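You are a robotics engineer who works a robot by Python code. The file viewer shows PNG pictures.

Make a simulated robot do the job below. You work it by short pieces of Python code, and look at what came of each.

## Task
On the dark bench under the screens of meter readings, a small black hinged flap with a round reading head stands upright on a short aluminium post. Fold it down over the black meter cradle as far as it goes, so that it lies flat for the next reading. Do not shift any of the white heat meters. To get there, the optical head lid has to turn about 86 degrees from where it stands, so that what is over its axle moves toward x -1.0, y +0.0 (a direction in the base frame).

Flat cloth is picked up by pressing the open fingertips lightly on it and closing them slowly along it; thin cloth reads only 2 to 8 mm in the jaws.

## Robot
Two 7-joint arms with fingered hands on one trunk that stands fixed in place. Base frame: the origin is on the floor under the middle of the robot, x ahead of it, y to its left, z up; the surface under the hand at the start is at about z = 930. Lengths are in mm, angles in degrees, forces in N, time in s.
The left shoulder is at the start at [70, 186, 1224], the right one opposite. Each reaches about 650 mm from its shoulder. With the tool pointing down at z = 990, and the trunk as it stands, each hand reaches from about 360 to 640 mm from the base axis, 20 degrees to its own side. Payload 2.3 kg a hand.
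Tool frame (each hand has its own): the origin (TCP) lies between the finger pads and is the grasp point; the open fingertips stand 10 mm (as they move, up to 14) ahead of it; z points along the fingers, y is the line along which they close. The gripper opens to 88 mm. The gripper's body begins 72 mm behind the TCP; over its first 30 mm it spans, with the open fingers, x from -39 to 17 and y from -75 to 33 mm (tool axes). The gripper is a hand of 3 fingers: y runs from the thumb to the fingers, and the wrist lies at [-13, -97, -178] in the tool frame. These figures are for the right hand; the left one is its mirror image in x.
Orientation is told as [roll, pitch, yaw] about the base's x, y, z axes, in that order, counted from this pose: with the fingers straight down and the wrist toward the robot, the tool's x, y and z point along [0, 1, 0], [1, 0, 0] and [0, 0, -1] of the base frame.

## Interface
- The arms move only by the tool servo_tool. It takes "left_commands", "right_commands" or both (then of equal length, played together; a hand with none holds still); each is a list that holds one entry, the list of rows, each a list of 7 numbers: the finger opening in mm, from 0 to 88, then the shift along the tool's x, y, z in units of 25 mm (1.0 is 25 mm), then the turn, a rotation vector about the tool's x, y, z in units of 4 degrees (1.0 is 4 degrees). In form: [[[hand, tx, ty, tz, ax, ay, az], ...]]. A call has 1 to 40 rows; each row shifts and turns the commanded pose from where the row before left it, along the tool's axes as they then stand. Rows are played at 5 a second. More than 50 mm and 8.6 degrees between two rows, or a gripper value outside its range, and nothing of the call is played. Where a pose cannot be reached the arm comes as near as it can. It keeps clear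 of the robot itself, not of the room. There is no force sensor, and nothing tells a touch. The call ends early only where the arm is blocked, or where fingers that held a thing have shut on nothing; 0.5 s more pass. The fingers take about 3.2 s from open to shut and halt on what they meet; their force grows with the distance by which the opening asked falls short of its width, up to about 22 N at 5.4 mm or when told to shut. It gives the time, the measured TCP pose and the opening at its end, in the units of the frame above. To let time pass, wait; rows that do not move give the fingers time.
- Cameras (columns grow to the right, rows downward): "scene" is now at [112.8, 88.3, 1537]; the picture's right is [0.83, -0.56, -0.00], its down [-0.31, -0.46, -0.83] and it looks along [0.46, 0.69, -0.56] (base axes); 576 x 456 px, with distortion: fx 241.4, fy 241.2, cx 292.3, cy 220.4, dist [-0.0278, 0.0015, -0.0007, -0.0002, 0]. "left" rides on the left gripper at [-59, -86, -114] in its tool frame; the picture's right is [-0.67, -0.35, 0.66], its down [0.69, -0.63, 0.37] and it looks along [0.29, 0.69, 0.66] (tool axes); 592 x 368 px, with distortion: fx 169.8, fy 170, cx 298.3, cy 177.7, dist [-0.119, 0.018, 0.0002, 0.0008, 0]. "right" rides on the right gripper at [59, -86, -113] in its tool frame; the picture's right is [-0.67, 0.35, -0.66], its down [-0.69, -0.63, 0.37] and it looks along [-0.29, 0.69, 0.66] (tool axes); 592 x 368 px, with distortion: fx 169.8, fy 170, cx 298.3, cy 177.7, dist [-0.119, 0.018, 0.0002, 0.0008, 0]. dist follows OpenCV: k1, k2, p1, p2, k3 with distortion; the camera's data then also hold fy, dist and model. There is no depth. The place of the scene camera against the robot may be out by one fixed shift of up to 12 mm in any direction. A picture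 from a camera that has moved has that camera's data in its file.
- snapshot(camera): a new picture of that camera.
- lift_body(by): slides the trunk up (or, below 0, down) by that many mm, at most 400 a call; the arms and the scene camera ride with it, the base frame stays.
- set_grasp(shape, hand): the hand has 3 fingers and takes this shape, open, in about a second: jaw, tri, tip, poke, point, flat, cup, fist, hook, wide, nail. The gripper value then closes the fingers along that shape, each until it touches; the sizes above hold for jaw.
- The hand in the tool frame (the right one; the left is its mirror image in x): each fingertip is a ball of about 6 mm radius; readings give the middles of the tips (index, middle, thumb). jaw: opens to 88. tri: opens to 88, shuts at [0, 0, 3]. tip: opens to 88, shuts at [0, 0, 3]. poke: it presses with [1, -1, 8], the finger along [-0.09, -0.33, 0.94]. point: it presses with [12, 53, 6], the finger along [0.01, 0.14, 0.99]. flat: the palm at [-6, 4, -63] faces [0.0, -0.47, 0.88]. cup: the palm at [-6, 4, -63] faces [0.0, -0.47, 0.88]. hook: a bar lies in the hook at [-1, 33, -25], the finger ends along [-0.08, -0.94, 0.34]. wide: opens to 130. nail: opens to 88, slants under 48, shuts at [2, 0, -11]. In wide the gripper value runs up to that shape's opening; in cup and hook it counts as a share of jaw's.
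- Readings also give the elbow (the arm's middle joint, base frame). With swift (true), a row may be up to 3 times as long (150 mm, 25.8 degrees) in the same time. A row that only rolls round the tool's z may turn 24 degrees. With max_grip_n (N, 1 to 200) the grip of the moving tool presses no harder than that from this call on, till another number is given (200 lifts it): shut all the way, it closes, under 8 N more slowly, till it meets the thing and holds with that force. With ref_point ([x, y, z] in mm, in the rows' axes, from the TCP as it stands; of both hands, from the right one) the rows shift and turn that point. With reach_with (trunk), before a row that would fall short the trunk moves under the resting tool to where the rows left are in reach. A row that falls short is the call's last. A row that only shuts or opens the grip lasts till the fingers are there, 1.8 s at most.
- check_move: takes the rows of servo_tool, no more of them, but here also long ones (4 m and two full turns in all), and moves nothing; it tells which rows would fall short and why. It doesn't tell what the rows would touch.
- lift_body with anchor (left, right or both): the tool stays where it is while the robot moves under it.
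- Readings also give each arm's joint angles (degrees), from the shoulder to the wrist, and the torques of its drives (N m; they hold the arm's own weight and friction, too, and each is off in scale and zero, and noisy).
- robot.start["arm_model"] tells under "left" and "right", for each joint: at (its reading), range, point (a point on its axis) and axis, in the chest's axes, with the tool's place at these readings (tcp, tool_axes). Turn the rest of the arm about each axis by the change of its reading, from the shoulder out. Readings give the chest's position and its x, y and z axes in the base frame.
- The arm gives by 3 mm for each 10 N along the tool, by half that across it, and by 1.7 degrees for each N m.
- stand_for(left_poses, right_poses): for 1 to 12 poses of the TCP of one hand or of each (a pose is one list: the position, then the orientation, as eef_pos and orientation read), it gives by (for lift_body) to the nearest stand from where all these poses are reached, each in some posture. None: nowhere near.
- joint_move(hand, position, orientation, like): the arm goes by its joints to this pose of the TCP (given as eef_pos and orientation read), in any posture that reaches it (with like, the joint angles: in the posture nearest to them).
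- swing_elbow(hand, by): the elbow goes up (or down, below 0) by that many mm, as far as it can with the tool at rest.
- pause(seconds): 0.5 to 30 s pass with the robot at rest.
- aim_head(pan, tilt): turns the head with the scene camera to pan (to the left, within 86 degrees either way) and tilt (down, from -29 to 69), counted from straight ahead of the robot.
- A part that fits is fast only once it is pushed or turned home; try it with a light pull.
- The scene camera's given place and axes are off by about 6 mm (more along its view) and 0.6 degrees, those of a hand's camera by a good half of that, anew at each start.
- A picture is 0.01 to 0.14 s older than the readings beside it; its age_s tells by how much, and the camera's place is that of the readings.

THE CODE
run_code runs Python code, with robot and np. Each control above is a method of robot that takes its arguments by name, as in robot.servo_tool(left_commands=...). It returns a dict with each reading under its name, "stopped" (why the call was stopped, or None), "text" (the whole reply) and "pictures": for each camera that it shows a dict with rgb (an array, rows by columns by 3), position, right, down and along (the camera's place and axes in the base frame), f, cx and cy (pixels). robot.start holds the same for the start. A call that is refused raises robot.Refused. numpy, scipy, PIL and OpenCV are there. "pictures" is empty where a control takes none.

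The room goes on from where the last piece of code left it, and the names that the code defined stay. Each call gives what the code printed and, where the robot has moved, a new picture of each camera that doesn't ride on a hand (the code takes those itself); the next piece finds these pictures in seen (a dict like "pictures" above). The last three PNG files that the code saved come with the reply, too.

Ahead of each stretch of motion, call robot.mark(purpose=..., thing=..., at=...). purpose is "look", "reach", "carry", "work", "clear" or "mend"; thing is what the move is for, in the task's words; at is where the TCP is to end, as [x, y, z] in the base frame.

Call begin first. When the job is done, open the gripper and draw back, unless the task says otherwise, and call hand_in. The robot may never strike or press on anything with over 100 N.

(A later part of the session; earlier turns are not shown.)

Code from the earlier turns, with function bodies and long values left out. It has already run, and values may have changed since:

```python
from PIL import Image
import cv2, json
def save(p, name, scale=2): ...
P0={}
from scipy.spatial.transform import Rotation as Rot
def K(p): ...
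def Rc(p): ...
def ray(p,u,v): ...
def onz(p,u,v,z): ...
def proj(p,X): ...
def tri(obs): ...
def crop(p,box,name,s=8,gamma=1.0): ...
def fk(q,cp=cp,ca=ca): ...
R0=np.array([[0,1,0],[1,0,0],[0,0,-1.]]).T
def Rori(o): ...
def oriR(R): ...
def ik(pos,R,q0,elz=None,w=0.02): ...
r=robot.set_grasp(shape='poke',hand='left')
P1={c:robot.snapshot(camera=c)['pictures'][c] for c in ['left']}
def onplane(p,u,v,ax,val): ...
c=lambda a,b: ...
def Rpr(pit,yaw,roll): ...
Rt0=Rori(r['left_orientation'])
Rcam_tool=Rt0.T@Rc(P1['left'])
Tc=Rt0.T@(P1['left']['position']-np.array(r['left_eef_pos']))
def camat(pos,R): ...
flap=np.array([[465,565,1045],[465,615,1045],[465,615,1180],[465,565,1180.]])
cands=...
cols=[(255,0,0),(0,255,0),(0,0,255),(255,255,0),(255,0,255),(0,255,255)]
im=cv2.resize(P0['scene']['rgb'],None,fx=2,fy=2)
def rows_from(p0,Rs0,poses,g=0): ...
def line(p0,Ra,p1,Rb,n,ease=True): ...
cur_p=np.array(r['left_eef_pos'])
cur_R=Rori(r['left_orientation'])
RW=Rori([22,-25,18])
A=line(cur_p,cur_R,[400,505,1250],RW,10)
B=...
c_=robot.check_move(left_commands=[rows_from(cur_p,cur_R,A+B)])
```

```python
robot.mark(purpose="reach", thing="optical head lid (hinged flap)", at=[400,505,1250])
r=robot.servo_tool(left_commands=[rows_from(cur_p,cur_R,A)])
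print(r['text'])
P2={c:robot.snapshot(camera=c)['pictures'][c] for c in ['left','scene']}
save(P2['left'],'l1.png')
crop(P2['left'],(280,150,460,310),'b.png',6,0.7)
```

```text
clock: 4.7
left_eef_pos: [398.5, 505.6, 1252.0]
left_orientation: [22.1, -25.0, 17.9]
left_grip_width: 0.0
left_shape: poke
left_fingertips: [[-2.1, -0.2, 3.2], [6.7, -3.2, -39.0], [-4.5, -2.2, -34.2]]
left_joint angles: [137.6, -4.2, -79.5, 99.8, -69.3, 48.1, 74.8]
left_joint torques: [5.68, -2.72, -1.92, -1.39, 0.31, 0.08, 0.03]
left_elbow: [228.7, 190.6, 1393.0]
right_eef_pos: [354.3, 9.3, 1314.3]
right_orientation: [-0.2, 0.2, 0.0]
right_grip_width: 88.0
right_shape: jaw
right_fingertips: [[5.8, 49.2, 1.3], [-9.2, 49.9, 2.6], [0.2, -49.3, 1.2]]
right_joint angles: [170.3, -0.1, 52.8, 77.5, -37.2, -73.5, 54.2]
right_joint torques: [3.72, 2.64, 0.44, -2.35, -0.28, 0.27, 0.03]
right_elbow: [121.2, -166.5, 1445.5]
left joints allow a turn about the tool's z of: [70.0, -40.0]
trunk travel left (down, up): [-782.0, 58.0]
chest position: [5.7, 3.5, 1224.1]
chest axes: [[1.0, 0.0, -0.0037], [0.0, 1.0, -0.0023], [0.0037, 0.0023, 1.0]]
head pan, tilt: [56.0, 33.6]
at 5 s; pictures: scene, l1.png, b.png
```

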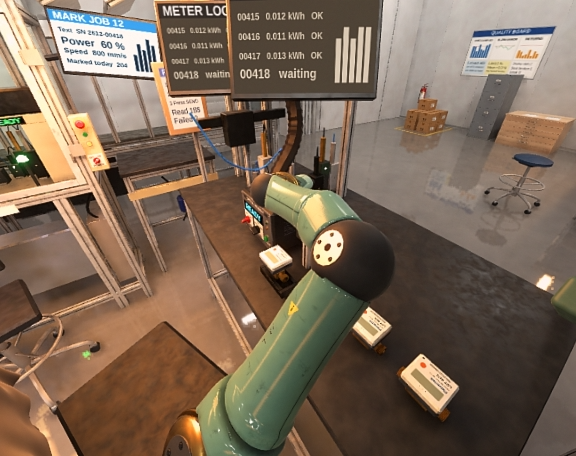

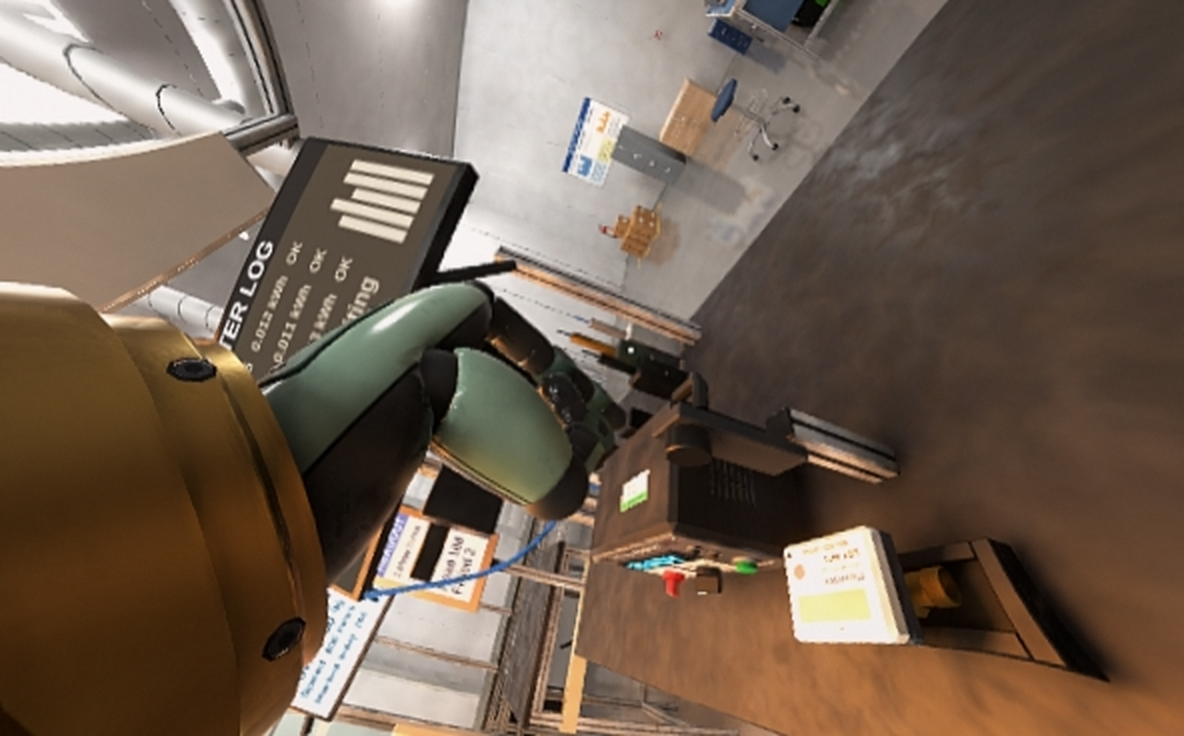

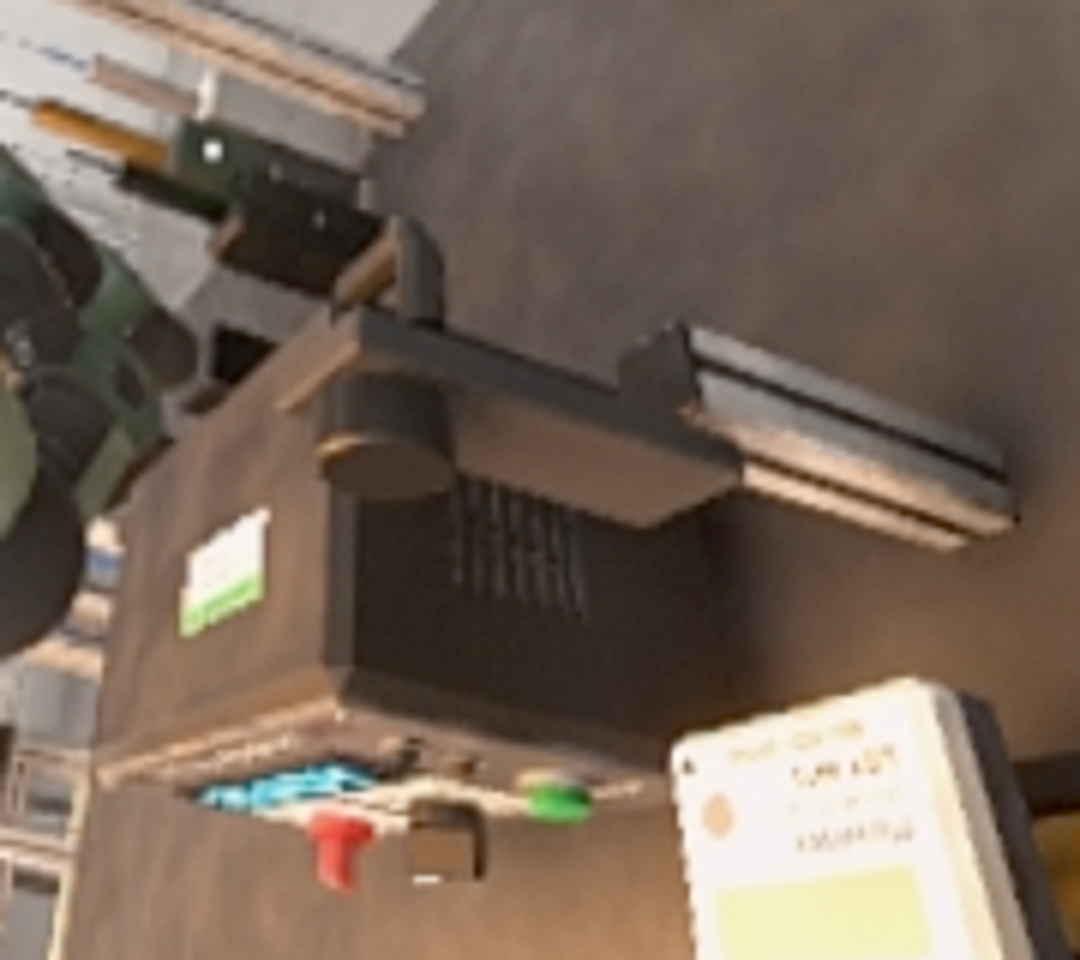

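```python
def avgsnap(cam,n=6):
    ps=[robot.snapshot(camera=cam)['pictures'][cam] for _ in range(n)]
    p=dict(ps[-1]);p['rgb']=np.mean([q['rgb'].astype(float) for q in ps],0);return p
from PIL import ImageDraw
def gcrop(p,box,name,s=10,gamma=0.7,gain=1.0,polys=(),step=10):
    a=np.clip(p['rgb'].astype(np.float32)/255*gain,0,1)[box[1]:box[3],box[0]:box[2]]
    a=cv2.resize(a,None,fx=s,fy=s,interpolation=cv2.INTER_CUBIC)
    im=Image.fromarray((np.clip(a,0,1)**gamma*255).astype(np.uint8));d=ImageDraw.Draw(im)
    T=lambda u,v:((u-box[0]+.5)*s,(v-box[1]+.5)*s)
    for u in range(-(-box[0]//step)*step,box[2],step):
        x,_=T(u,0);d.line([(x,0),(x,8)],fill='yellow');d.text((x+2,8),str(u),fill='yellow')
    for v in range(-(-box[1]//step)*step,box[3],step):
        _,y=T(0,v);d.line([(0,y),(8,y)],fill='yellow');d.text((10,y-4),str(v),fill='yellow')
    for X,cl in polys:
        uv=proj(p,X);d.line([T(*w) for w in uv],fill=cl)
    im.save(name)
P2={c:avgsnap(c) for c in ['left','scene']}
gcrop(P2['left'],(315,175,415,250),'a.png',12,0.7,1.6)
gcrop(P2['scene'],(245,195,325,300),'b.png',10,0.7,1.3)
gcrop(P1['left'],(220,215,320,300),'c.png',12,0.7,1.3)
```

```text
at 5 s; pictures: a.png, b.png, c.png
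```

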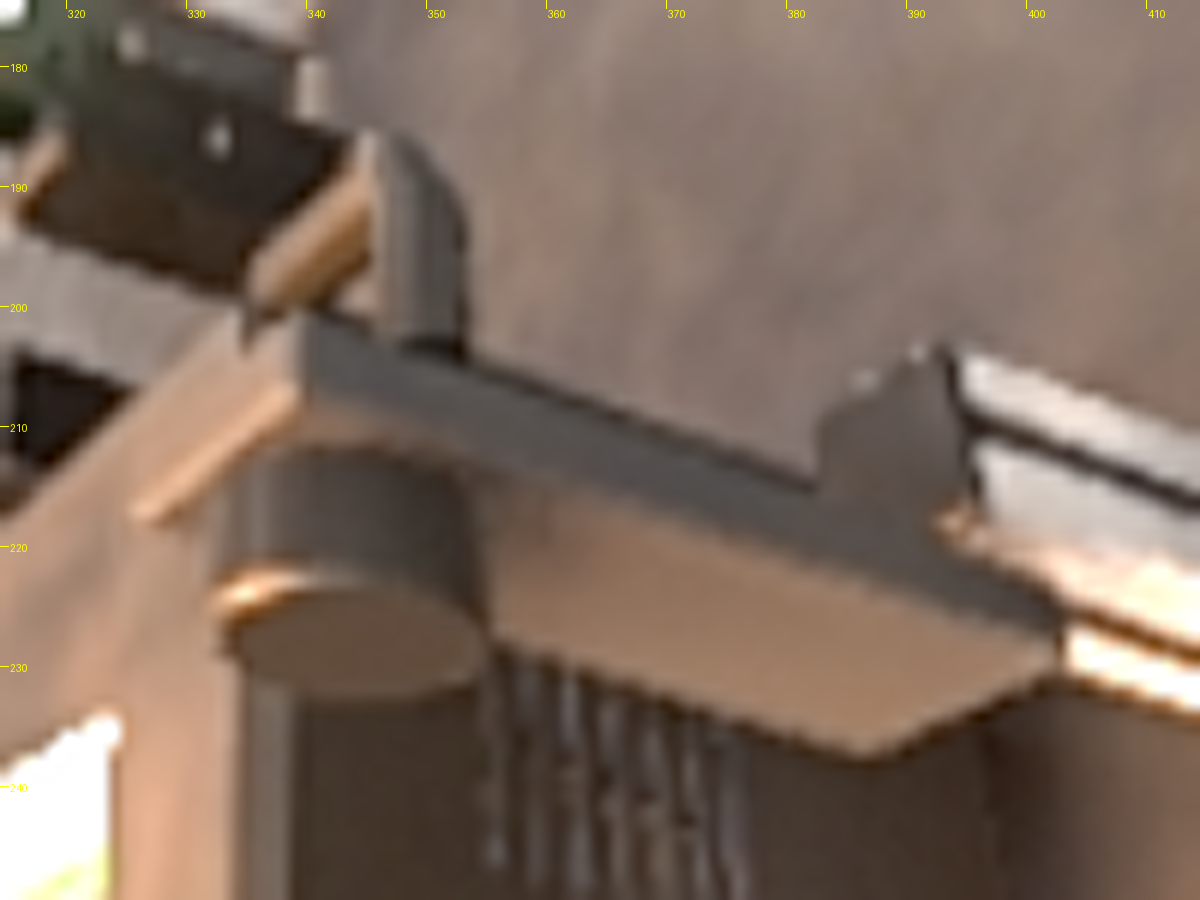

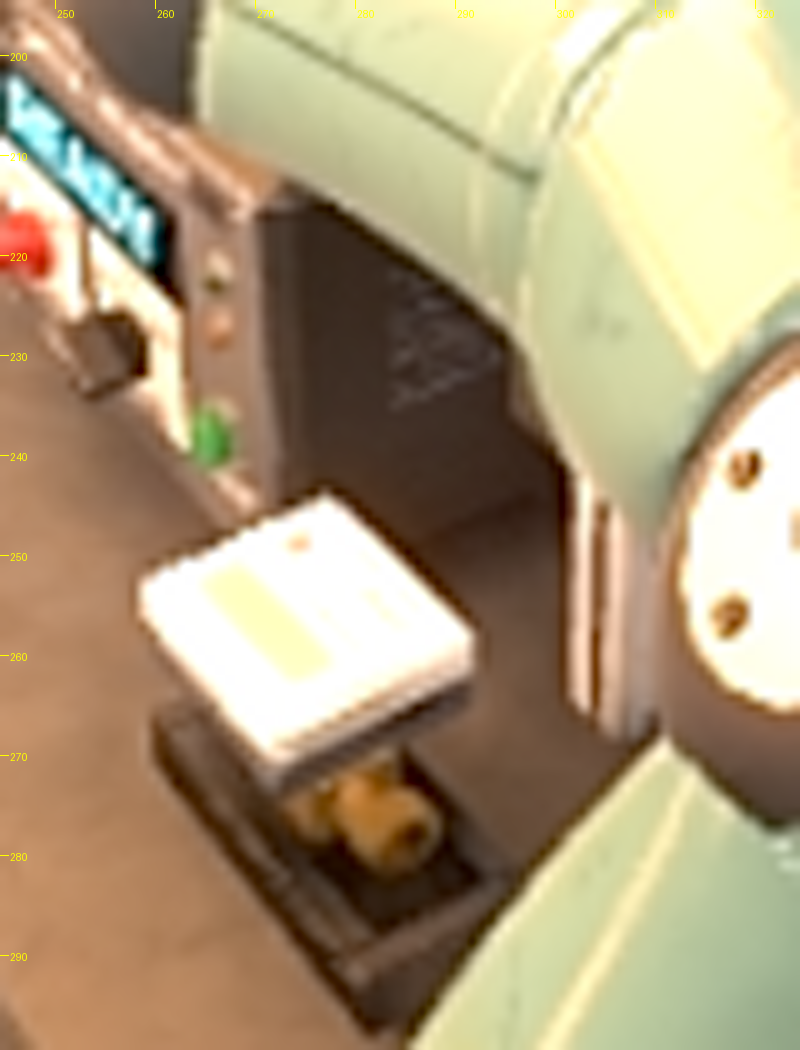

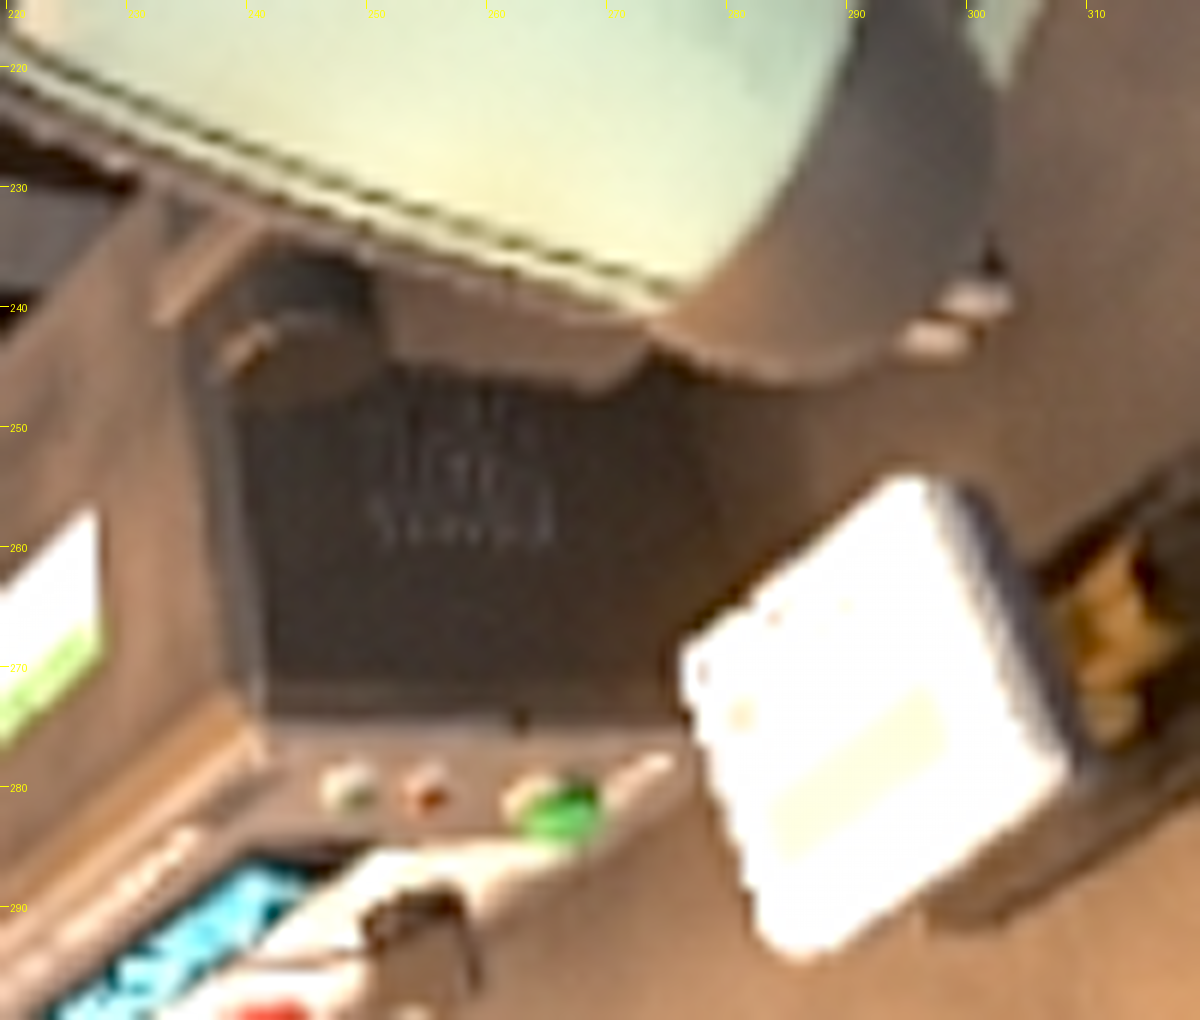

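```python
L1,L2,S2=P1['left'],P2['left'],P2['scene']
print('top far front',tri([(L1,232.7,241.3),(L2,325.8,218)]))
print('bottom far front',tri([(L1,269.5,247.2),(L2,386.5,237.7)]),tri([(L1,269.5,247.2),(L2,386.5,237.7),(S2,295.5,235.5)]))
print('head face',tri([(L1,244.7,244.7),(L2,344,227.7)]))
print('meter dot',tri([(L1,281.2,274),(L2,399.3,285.5)]),tri([(L1,281.2,274),(L2,399.3,285.5),(S2,274.4,248.7)]))
print('cradle corner',tri([(L1,336.2,269.3),(L2,555,340)]))
print('post foot',tri([(L1,304,240),(L2,448.5,238)]),tri([(L1,304,240),(L2,448.5,238),(S2,306,268.5)]))
print('green',tri([(L1,266.5,282.5),(L2,372.5,283.5)]),tri([(L1,266.5,282.5),(L2,372.5,283.5),(S2,265.5,238.3)]))
for y in (555,565,575):
    print(y,[ (n,onplane(L2,*uv,1,y)) for n,uv in dict(tf=(339.3,208),tb=(339.5,200.3),bf=(403,229.5),bb=(402.5,223.5),h1=(346,185.5),h2=(353.5,191),h3=(353,204),h4=(346.5,202),pt=(393.5,203),pt2=(396,219)).items()])
print(L2['position'])
```

```text
top far front (array([ 470.4,  630.8, 1171.8]), [2.6, 2.6])
bottom far front (array([ 427.1,  566.3, 1104.8]), [4.4, 4.4]) (array([ 419.3,  545.1, 1121.3]), [9.5, 3.0, 10.7])
head face (array([ 453.3,  613.8, 1146.2]), [3.9, 3.9])
meter dot (array([ 372.1,  599.6, 1056.1]), [4.2, 4.2]) (array([ 366.7,  573.6, 1078.7]), [9.6, 0.3, 9.3])
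cradle corner (array([329.7, 494.4, 968.7]), [2.3, 2.3])
post foot (array([ 437.9,  529.5, 1003.5]), [0.6, 0.6]) (array([464.4, 551.3, 957.7]), [7.2, 7.0, 12.7])
green (array([ 391.3,  698.9, 1023.8]), [4.3, 4.3]) (array([ 378.5,  648.4, 1063.5]), [10.1, 1.9, 8.2])
555 [('tf', array([ 444.7,  555. , 1187.5])), ('tb', array([ 457.4,  555. , 1187.3])), ('bf', array([ 445. ,  555. , 1072.9])), ('bb', array([ 455.7,  555. , 1071.1])), ('h1', array([ 489. ,  555. , 1176.2])), ('h2', array([ 483.8,  555. , 1162.9])), ('h3', array([ 459.3,  555. , 1164.9])), ('h4', array([ 458.7,  555. , 1175.9])), ('pt', array([ 490.8,  555. , 1081.9])), ('pt2', array([ 459.9,  555. , 1083.8]))]
565 [('tf', array([ 451.8,  565. , 1181.6])), ('tb', array([ 465.2,  565. , 1181.5])), ('bf', array([ 452.1,  565. , 1060.5])), ('bb', array([ 463.5,  565. , 1058.6])), ('h1', array([ 498.7,  565. , 1169.7])), ('h2', array([ 493.1,  565. , 1155.6])), ('h3', array([ 467.3,  565. , 1157.8])), ('h4', array([ 466.7,  565. , 1169.4])), ('pt', array([ 500.6,  565. , 1070.1])), ('pt2', array([ 467.9,  565. , 1072.1]))]
575 [('tf', array([ 459. ,  575. , 1175.8])), ('tb', array([ 473.1,  575. , 1175.7])), ('bf', array([ 459.3,  575. , 1048.2])), ('bb', array([ 471.3,  575. , 1046.2])), ('h1', array([ 508.3,  575. , 1163.2])), ('h2', array([ 502.5,  575. , 1148.4])), ('h3', array([ 475.3,  575. , 1150.6])), ('h4', array([ 474.6,  575. , 1162.9])), ('pt', array([ 510.3,  575. , 1058.3])), ('pt2', array([ 476. ,  575. , 1060.4]))]
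[ 318.7  378.7 1290.4]
at 5 s; pictures: none, as the robot has not moved
```

```python
gcrop(P2['left'],(380,190,570,350),'a.png',6,0.8,1.0)
for z in (930,940,950):
    print(z,'post foot',onz(L1,304,240,z),onz(L2,448.5,238,z),onz(S2,306,268.5,z))
    print(z,'post foot far',onz(L1,299.5,244,z),onz(L2,439,241.5,z),onz(S2,301.5,264.5,z))
    print(z,'cradle',onz(L1,336.2,269.3,z),onz(L2,555,340,z),onz(S2,281.5,298,z))
for z in (1020,1030,1040):
    print(z,'dot',onz(L1,281.2,274,z),onz(L2,399.3,285.5,z),onz(S2,274.4,248.7,z))
np.set_printoptions(precision=4)
for p in (L1,L2,S2,P0['scene']): print({k:v for k,v in p.items() if k in('position','right','down','along')})
np.set_printoptions(precision=1)
```

```text
930 post foot [477.8 576.4 930. ] [468.9 567.4 930. ] [490.5 563.9 930. ]
930 post foot far [476.9 600.2 930. ] [468.9 588.5 930. ] [489.1 588.7 930. ]
930 cradle [338.4 516.  930. ] [332.4 506.  930. ] [353.5 505.3 930. ]
940 post foot [472.3 570.1 940. ] [464.8 562.2 940. ] [484.3 556.1 940. ]
940 post foot far [471.5 593.4 940. ] [464.7 582.6 940. ] [482.9 580.5 940. ]
940 cradle [335.9 510.9 940. ] [332.  502.5 940. ] [349.6 498.5 940. ]
950 post foot [466.9 563.8 950. ] [460.6 556.9 950. ] [478.1 548.2 950. ]
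950 post foot far [466.  586.6 950. ] [460.5 576.8 950. ] [476.7 572.2 950. ]
950 cradle [333.3 505.9 950. ] [331.6 499.  950. ] [345.6 491.6 950. ]
1020 dot [ 389.2  639.4 1020. ] [ 380.   627.1 1020. ] [ 402.9  623.8 1020. ]
1030 dot [ 384.7  630.  1030. ] [ 377.7  617.9 1030. ] [ 397.3  613.5 1030. ]
1040 dot [ 380.3  620.6 1040. ] [ 375.4  608.7 1040. ] [ 391.7  603.2 1040. ]
{'position': array([ 216.5,  275.2, 1407.3]), 'right': array([-0.349 , -0.67  , -0.6553]), 'down': array([-0.629 ,  0.6858, -0.3662]), 'along': array([ 0.6947,  0.2844, -0.6607])}
{'position': array([ 318.7,  378.7, 1290.4]), 'right': array([ 0.1632, -0.3399, -0.9262]), 'down': array([-0.7479,  0.5698, -0.3409]), 'along': array([ 0.6436,  0.7483, -0.1611])}
{'position': array([ 113.7,   89.5, 1536.9]), 'right': array([ 0.8286, -0.5598, -0.0018]), 'down': array([-0.313 , -0.4606, -0.8306]), 'along': array([ 0.4642,  0.6888, -0.5568])}
{'position': array([ 112.8,   88.3, 1537. ]), 'right': array([ 0.8286, -0.5598, -0.0017]), 'down': array([-0.3124, -0.4599, -0.8312]), 'along': array([ 0.4646,  0.6893, -0.556 ])}
at 5 s; pictures: a.png
```

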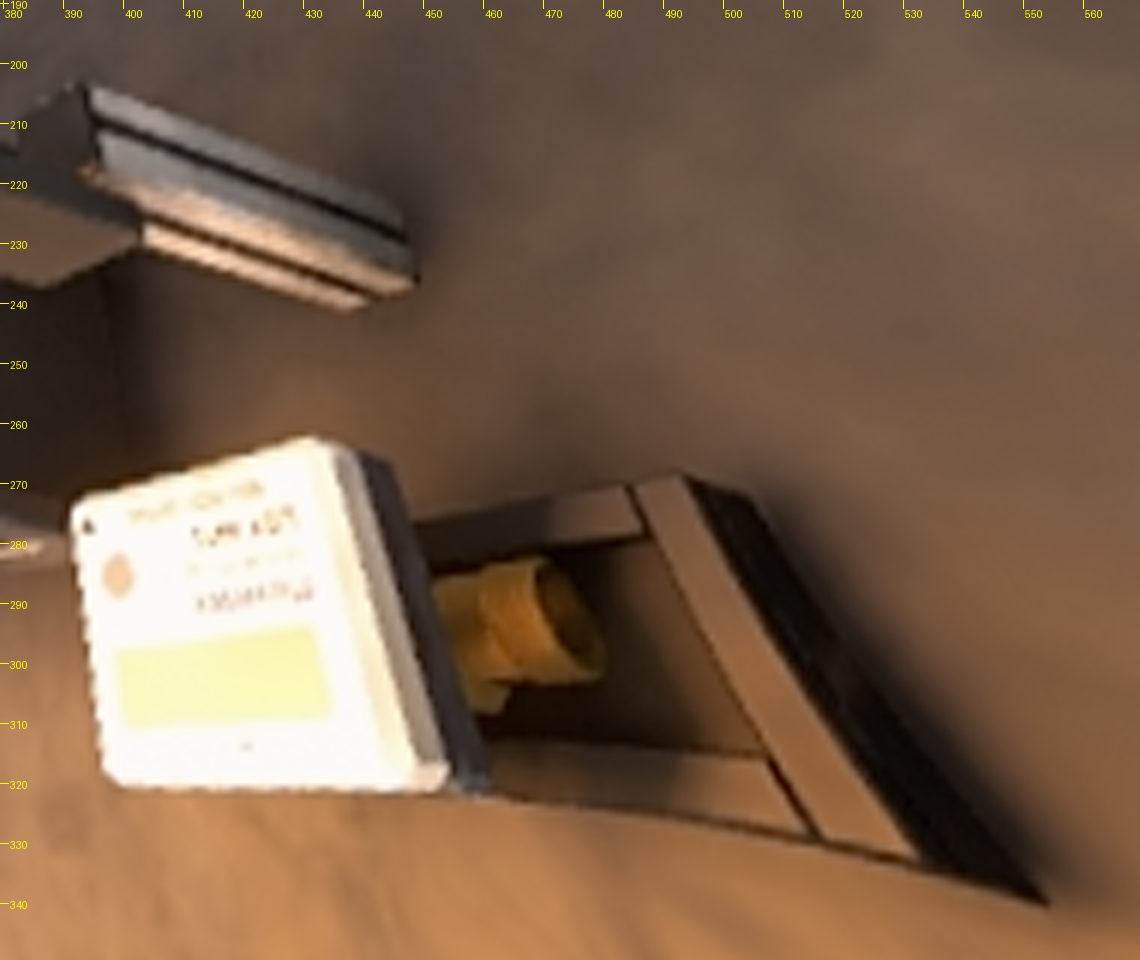

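```python
cmd_p=np.array([400,505,1250.]);cmd_R=RW
H=np.array([508,572,1222.])
A=line(cmd_p,RW,H,RW,6)
c_=robot.check_move(left_commands=[rows_from(cmd_p,RW,A+line(H,RW,[512,578,1160],RW,3))])
print(c_['text'])
q=np.array(r['left_joint angles'])
for pos in (H,[512,578,1160],[440,578,1175],[365,578,1110]):
    q,e,pts=ik(np.array(pos),RW,q,None,0.003);print(q,e,pts[3],pts[5])
print(RW*100)
print('screen br',tri([(L1,145,134),(L2,237,82)]),tri([(S2,377,100),(L2,237,82)]))
gcrop(P2['left'],(200,125,340,275),'a.png',7,0.6,1.5)
gcrop(P2['scene'],(200,90,360,230),'b.png',7,0.7,1.2)
```

```text
every row is in reach
left fingertips at the last pose, as now bent (base frame): [[512.0, 577.0, 1159.0], [495.0, 564.0, 1196.0], [502.0, 556.0, 1188.0]]
[113.7  22.9 -81.7  39.  -80.3  39.  117. ] 0.0013567886469874476 [ 256.5  296.2 1301.7] [ 373.3  470.5 1334.8]
[106.6  22.9 -74.7  43.9 -68.2  33.3 103.3] 0.00028285653016494835 [ 265.7  295.8 1275.4] [ 377.3  476.5 1272.8]
[115.1  15.4 -79.1  74.1 -53.5  47.9  78.3] 0.00034901997808177887 [ 266.3  269.  1310.8] [ 305.3  476.5 1287.8]
[110.1  18.2 -76.3  95.  -36.7  64.3  55.9] 0.00020936751424131646 [ 269.6  279.2 1290.8] [ 230.3  476.5 1222.8]
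[[-43.7  86.2  25.7]
 [ 83.3  28.   47.7]
 [ 34.   42.3 -84. ]]
screen br (array([ 744.2,  602.9, 1455.3]), [1.0, 1.0]) (array([ 732. ,  587. , 1445.4]), [8.1, 8.1])
at 5 s; pictures: scene, a.png, b.png
```

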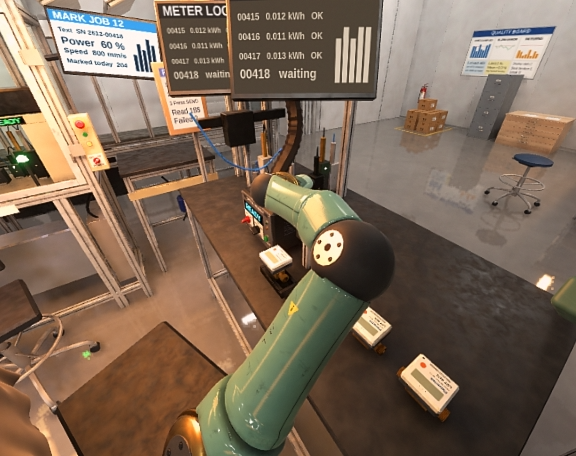

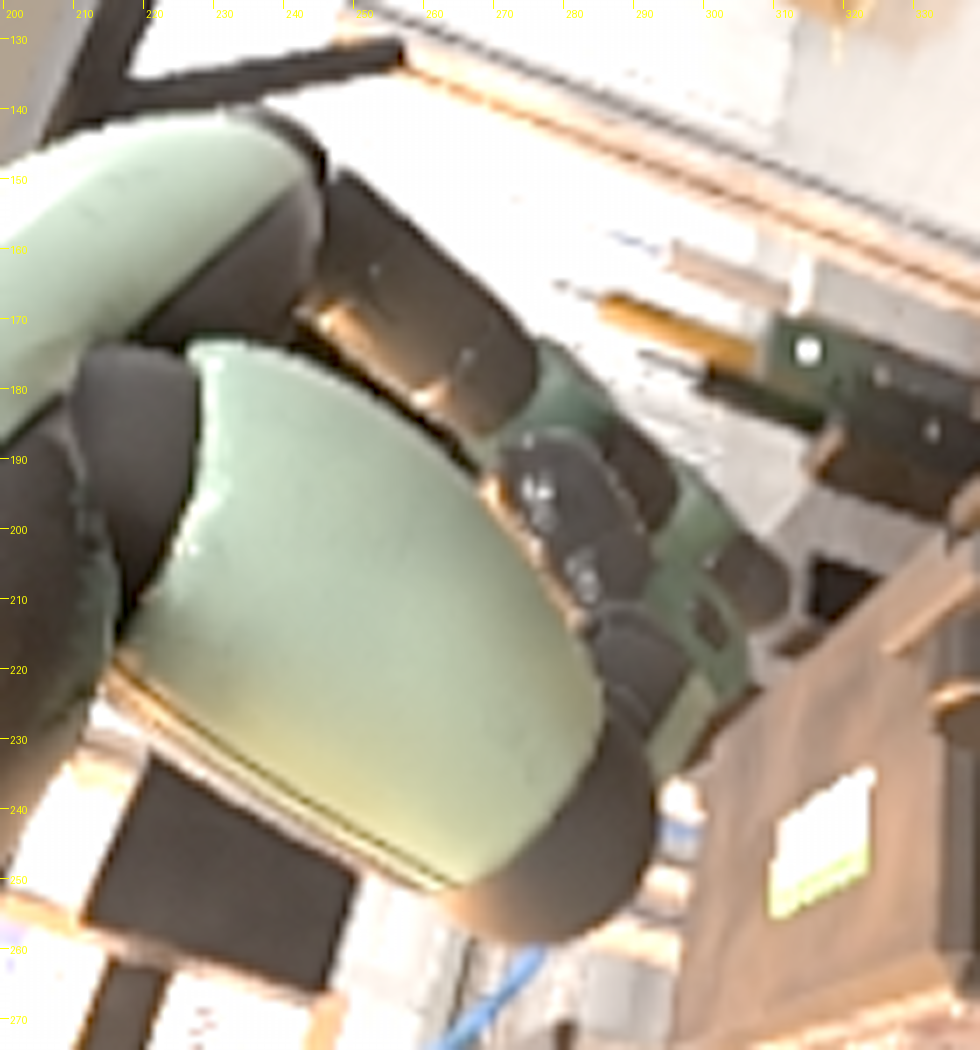

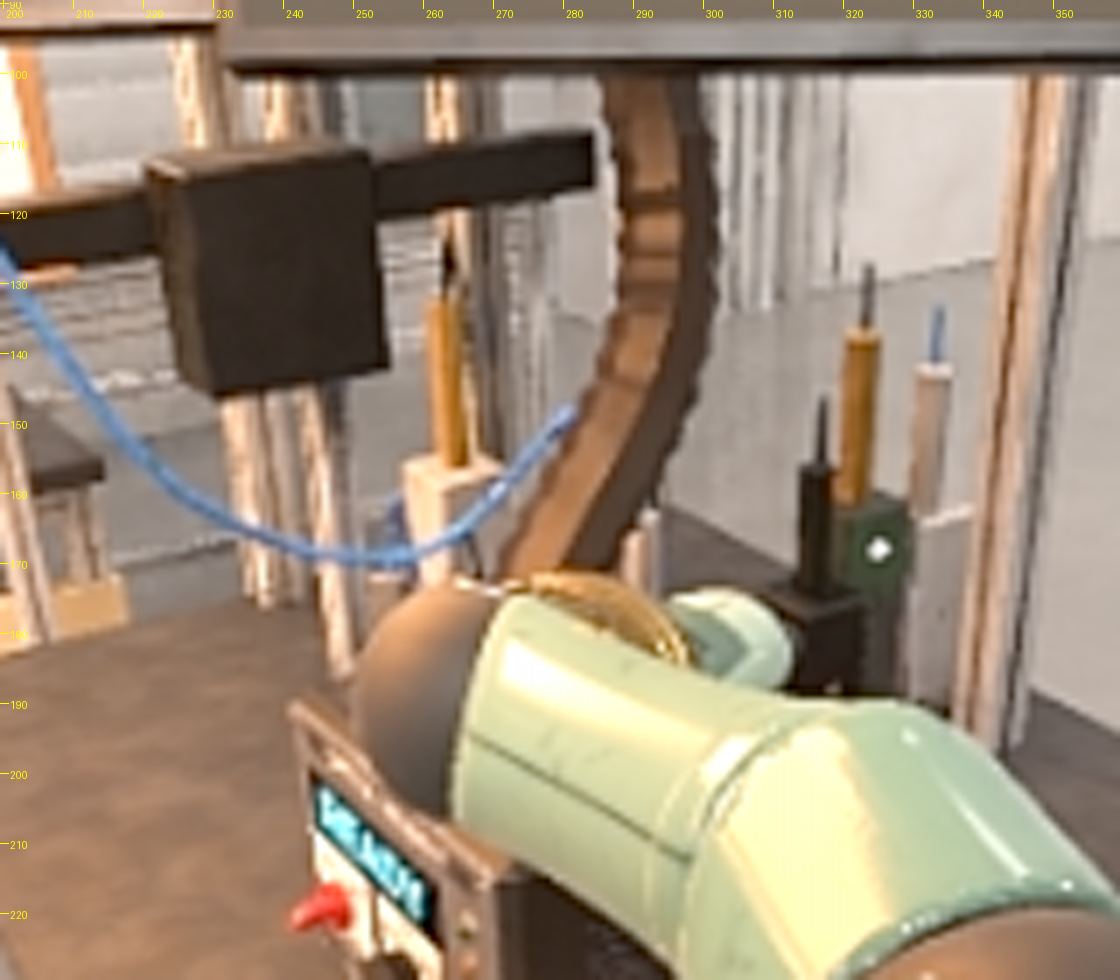

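```python
X,_=tri([(S2,254.5,142),(L2,250.5,250)]);print('black box',X,_)
print('tip px',proj(L2,np.array(r['left_eef_pos'])+Rori(r['left_orientation'])@np.array(r['left_fingertips'][0])))
if X[1]>700:
    robot.mark(purpose="reach", thing="optical head lid (hinged flap)", at=H.tolist())
    r=robot.servo_tool(left_commands=[rows_from(cmd_p,RW,A)])
    cmd_p=H
    print(r['text'])
    L3=avgsnap('left');S3=avgsnap('scene');r3=r
    gcrop(L3,(0,0,592,368),'a.png',2,0.8,1.0,step=50)
    gcrop(L3,(280,180,500,330),'b.png',6,0.7,1.3)
```

```text
black box [ 453.4  853.5 1287.5] [23.8, 23.8]
tip px [[308.2 205.9]]
clock: 7.1
left_eef_pos: [506.3, 570.0, 1223.4]
left_orientation: [22.0, -25.1, 18.0]
left_grip_width: 0.0
left_shape: poke
left_fingertips: [[-2.1, -0.2, 3.2], [6.7, -3.2, -39.0], [-4.5, -2.2, -34.2]]
left_joint angles: [118.3, 19.7, -76.0, 46.5, -82.9, 36.9, 110.4]
left_joint torques: [7.08, -2.3, -1.27, -1.79, 0.18, -0.33, 0.11]
left_elbow: [256.0, 283.9, 1313.4]
right_eef_pos: [355.8, 10.1, 1315.2]
right_orientation: [-0.2, 0.1, 0.0]
right_grip_width: 88.0
right_shape: jaw
right_fingertips: [[5.8, 49.2, 1.3], [-9.2, 49.9, 2.6], [0.2, -49.3, 1.2]]
right_joint angles: [170.5, 0.2, 52.8, 77.9, -37.2, -73.4, 54.3]
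right_joint torques: [3.63, 2.62, 0.33, -2.38, -0.3, 0.29, 0.02]
right_elbow: [119.9, -167.1, 1447.0]
left joints allow a turn about the tool's z of: [10.0, -20.0]
trunk travel left (down, up): [-782.0, 58.0]
chest position: [5.3, 3.6, 1223.2]
chest axes: [[1.0, 0.0, -0.0044], [0.0, 1.0, -0.0033], [0.0044, 0.0033, 1.0]]
head pan, tilt: [56.0, 33.6]
at 7 s; pictures: scene, a.png, b.png
```

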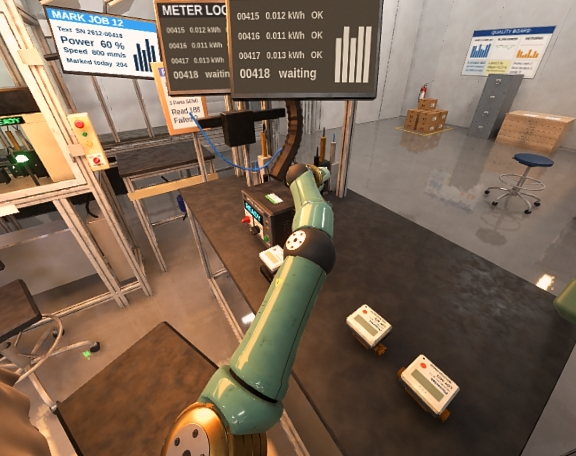

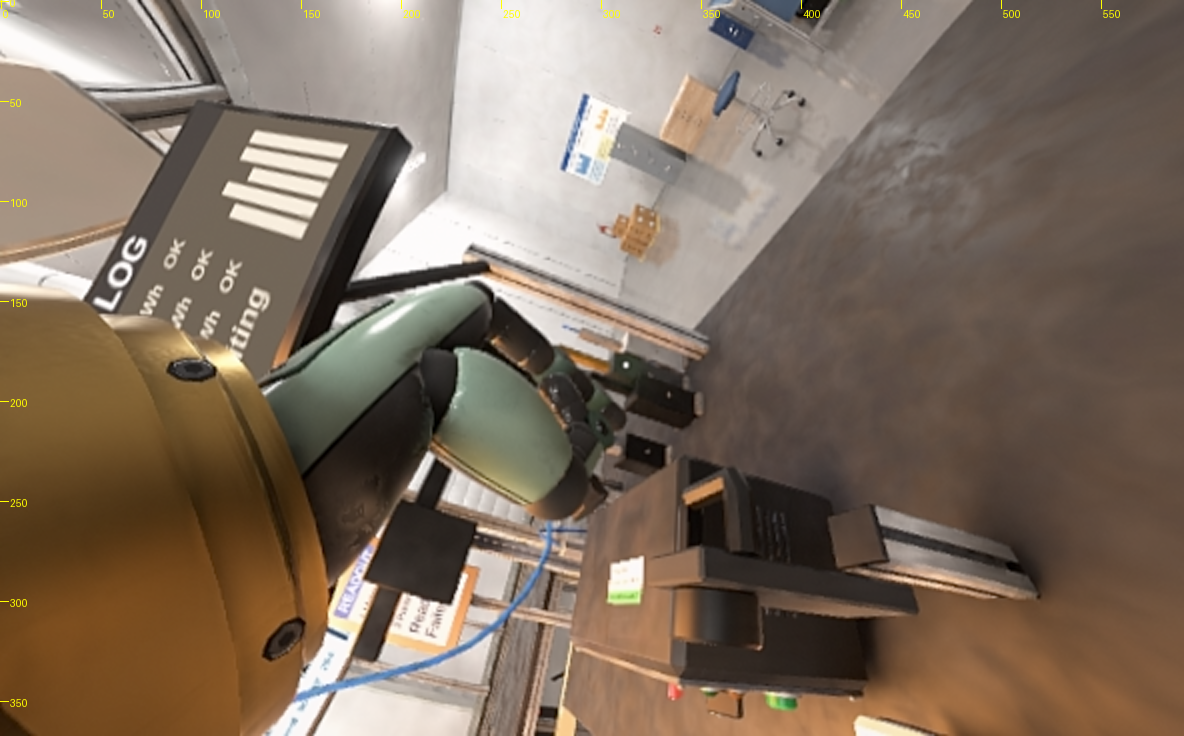

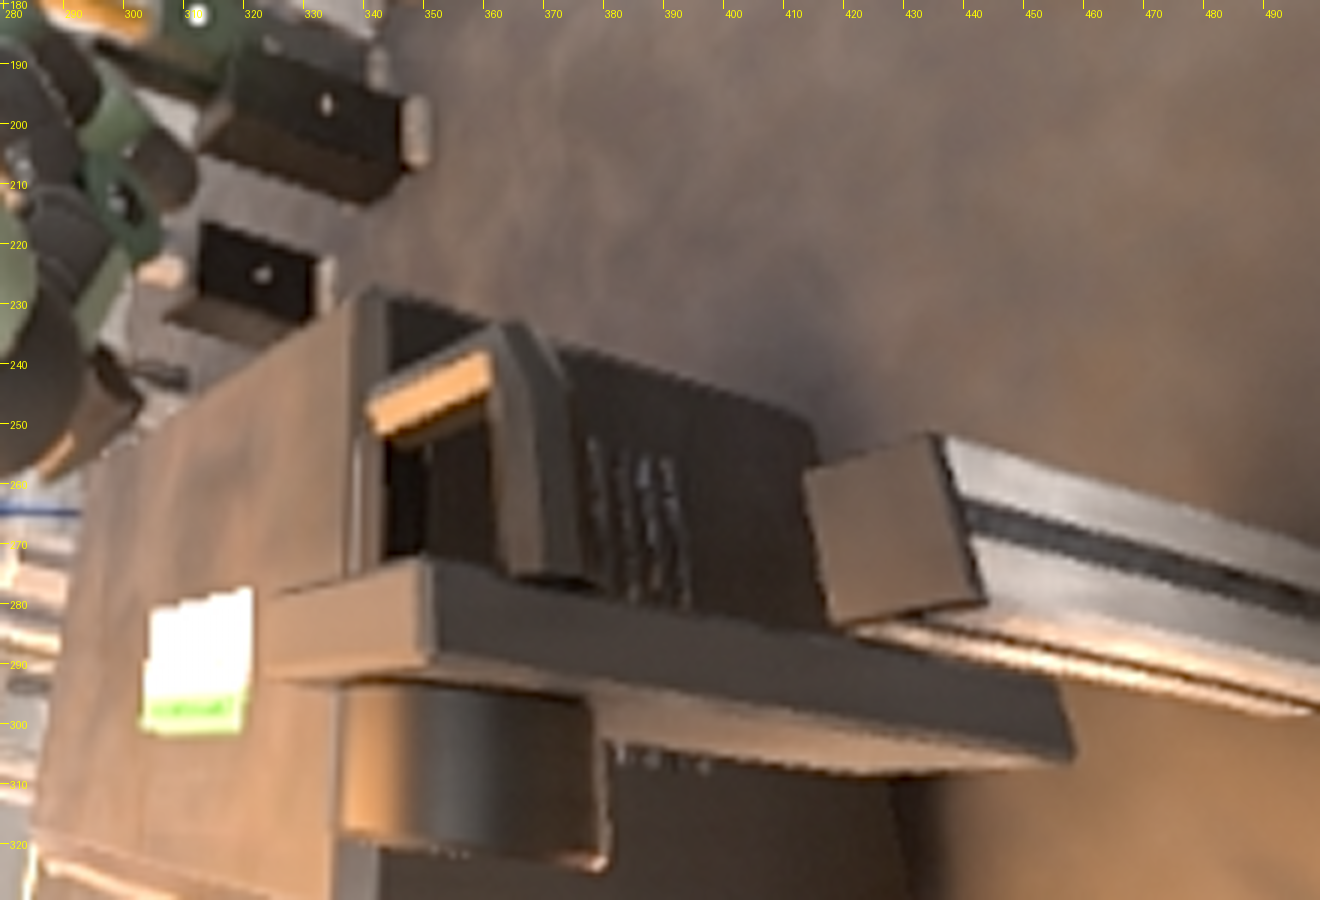

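```python
F=dict(tf=((339.3,208),(351,290.5)),tb=((339.5,200.3),(350.3,272.3)),bf=((403,229.5),(459,306.3)),bb=((402.5,223.5),(455.5,293)),
 tff=((325.8,218),(322.5,291.5)),bff=((386.5,237.7),(423,308.7)),h1=((346,185.5),(362.5,233.5)),h3=((353,204),(378.5,277)),h4=((346.5,202),(363.5,275)),
 hfar=((335,197),(340.5,246)),pt=((393.5,203),(435.8,251.7)),pt2=((396,219),(443.7,280)),ptf=((382.5,210),(413.5,258.3)),foot=((448.5,238),(519.5,298)),head=((344,227.7),(358,321)))
for n,(a,b) in F.items(): print(n,*tri([(L2,*a),(L3,*b)]))
print(L3['position'])
gcrop(L3,(310,220,400,330),'b.png',10,0.7,1.8)
```

```text
tf [ 446.8  557.2 1185. ] [1.1, 1.1]
tb [ 458.7  556.2 1185.9] [0.7, 0.7]
bf [ 446.7  555.1 1070.3] [1.7, 1.7]
bb [ 457.7  555.5 1068.2] [1.5, 1.5]
tff [ 447.8  596.4 1186.5] [0.4, 0.4]
bff [ 445.8  592.9 1069.4] [1.4, 1.4]
h1 [ 492.   556.9 1173.5] [1.3, 1.3]
h3 [ 458.1  551.9 1165.2] [1.6, 1.6]
h4 [ 458.3  554.  1175.9] [0.6, 0.6]
hfar [ 491.4  593.1 1172.8] [1.1, 1.1]
pt [ 497.3  560.  1074.3] [1.4, 1.4]
pt2 [ 469.5  563.4 1070.4] [2.6, 2.6]
ptf [ 498.2  589.8 1072.9] [0.9, 0.9]
foot [469.6 563.7 931.3] [3.1, 3.1]
head [ 429.1  574.2 1166.7] [1.1, 1.1]
[ 428.9  443.  1262. ]
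at 7 s; pictures: b.png
```

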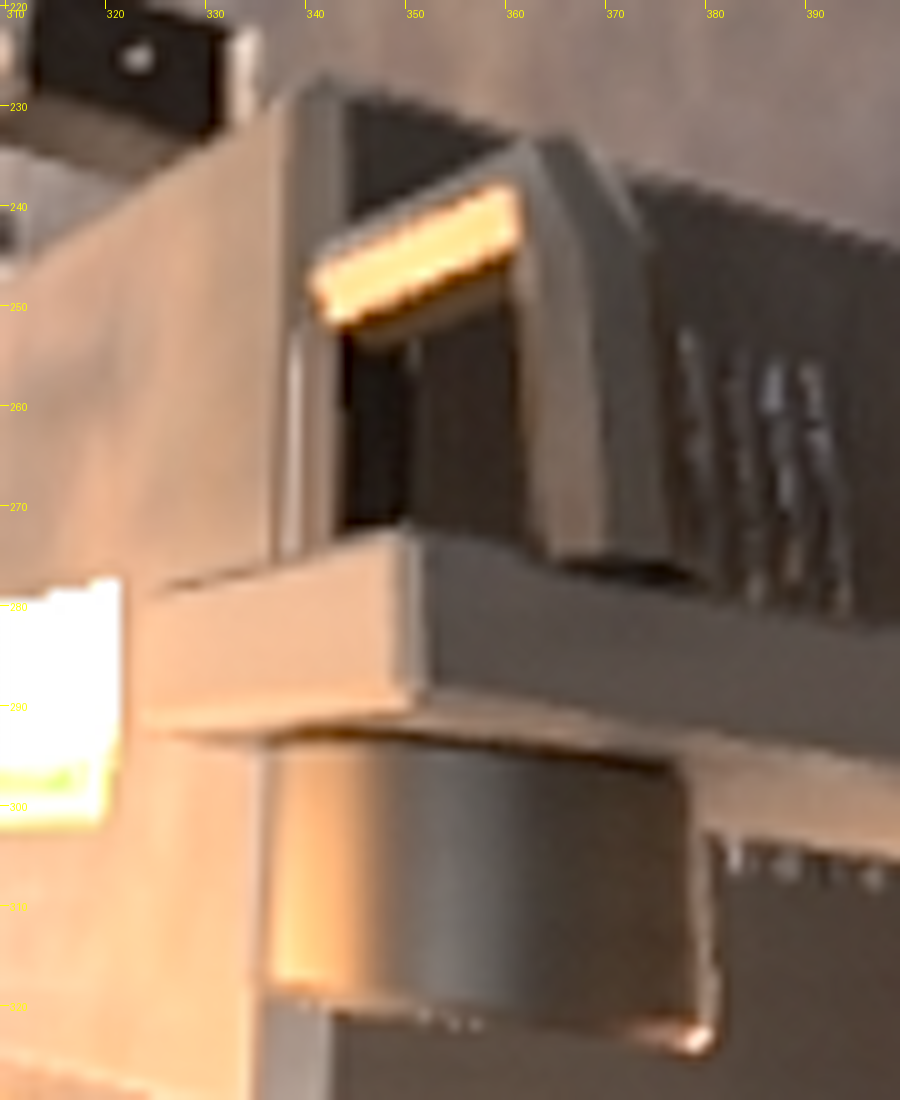

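```python
TIP=np.array([-2.1,-0.2,3.2])
def chain(pts,rs,n=5):
    o=[]
    for i in range(len(pts)-1):
        for s in np.linspace(0,1,n): o.append([*(np.array(pts[i])*(1-s)+np.array(pts[i+1])*s),rs[i]*(1-s)+rs[i+1]*s])
    return o
thumb=np.array(chain([(3,-32,-80),(1,-38,-45),(-3.5,-17,-24.5),(-4.5,-2.2,-34.2)],[14,10,8,6.5]))
middle=np.array(chain([(6.7,-3.2,-39),(9,10,-28),(12,27,-40),(12,20,-75)],[6.5,7.5,8,9]))
index=np.array(chain([TIP-14*np.array([.09,-.33,.94]),(-6,17,-38),(-9,22,-75)],[6.5,8,9]))
other=np.vstack([thumb,middle,index])
hinge=np.array([453,576,1069.])
def rotf(th): return Rot.from_euler('y',-th,degrees=True).as_matrix()
def fl(X,th,h=None):
    h=hinge if h is None else h
    return (np.array(X,float)-h)@rotf(th).T+h
def dseg(X,a,b):
    a=np.array(a,float);b=np.array(b,float);t=np.clip((X-a)@(b-a)/((b-a)@(b-a)),0,1);return np.linalg.norm(X-a-t[:,None]*(b-a),axis=1)
BAR=np.array([488,576,1170.])
def dflap(X,th):
    X=fl(X,-th)
    d=np.linalg.norm(np.maximum(np.abs(X-[453,576,1127.5])-[6,20,58.5],0),axis=1)
    for a,b in [((459,558,1170),(488,558,1170)),((488,594,1170),(488,558,1170)),((459,594,1170),(488,594,1170))]: d=np.minimum(d,dseg(X,a,b)-5.5)
    return d
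def clear(tip,R,th): return float((dflap((other[:,:3]-TIP)@R.T+tip,th)-other[:,3]).min())
def wire(th,h=None):
    P=[([[447,556,1069],[459,556,1069],[459,556,1186],[447,556,1186],[447,556,1069]],'red'),([[447,596,1069],[459,596,1069],[459,596,1186],[447,596,1186],[447,596,1069]],'cyan'),
       ([[459,558,1170],[488,558,1170],[488,594,1170],[459,594,1170]],'lime')]
    return [(fl(X,th,h),c) for X,c in P]
gcrop(L3,(300,215,470,330),'a.png',7,0.7,1.6,polys=wire(0))
gcrop(L2,(315,175,415,250),'b.png',10,0.7,1.6,polys=wire(0))
q0=np.array(r['left_joint angles'])
for ro in (15,22,30,38):
  for pi in (-25,-18,-10):
    for ya in (18,30,40,50):
        R=Rori([ro,pi,ya]);tip=np.array([499.5,569,1168.])
        q,e,pts=ik(tip+[6,0,0]-R@TIP,R,q0,None,0.003)
        if e<0.5: print(ro,pi,ya,round(clear(tip,R,0),1),np.round(q))
```

```text
15 -25 18 1.2 [114.  25. -68.  46. -75.  38. 102.]
15 -25 30 4.1 [111.  18. -73.  50. -81.  30. 120.]
15 -25 40 5.7 [104.  14. -84.  47. -92.  30. 149.]
15 -18 18 4.6 [108.  34. -78.  22. -88.  45. 129.]
15 -18 30 6.2 [106.  26. -84.  30. -94.  41. 145.]
15 -18 40 6.6 [ 103.   26.  -95.   21. -101.   44.  171.]
22 -25 18 2.4 [113.  19. -70.  52. -70.  33.  96.]
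22 -25 30 4.7 [108.  14. -76.  52. -85.  26. 125.]
22 -25 40 6.2 [ 99.  13. -93.  44. -98.  32. 161.]
22 -18 18 4.8 [109.  24. -77.  37. -88.  39. 120.]
22 -18 30 6.5 [104.  21. -88.  34. -96.  38. 147.]
30 -25 18 2.8 [109.  13. -75.  57. -64.  28.  93.]
30 -25 30 5.4 [102.  10. -84.  52. -91.  23. 136.]
30 -18 18 4.8 [108.  18. -78.  45. -87.  32. 116.]
30 -18 30 6.7 [ 100.   17.  -94.   36. -100.   37.  153.]
38 -25 18 3.4 [103.   8. -81.  60. -59.  23.  93.]
38 -25 30 6.0 [ 94.   8. -95.  50. -98.  25. 152.]
38 -18 18 4.9 [105.  12. -80.  50. -88.  26. 116.]
38 -18 30 7.0 [  95.   15. -102.   35. -104.   36.  161.]
38 -10 18 6.6 [ 102.   21.  -92.   29. -100.   40.  138.]
at 7 s; pictures: a.png, b.png
```

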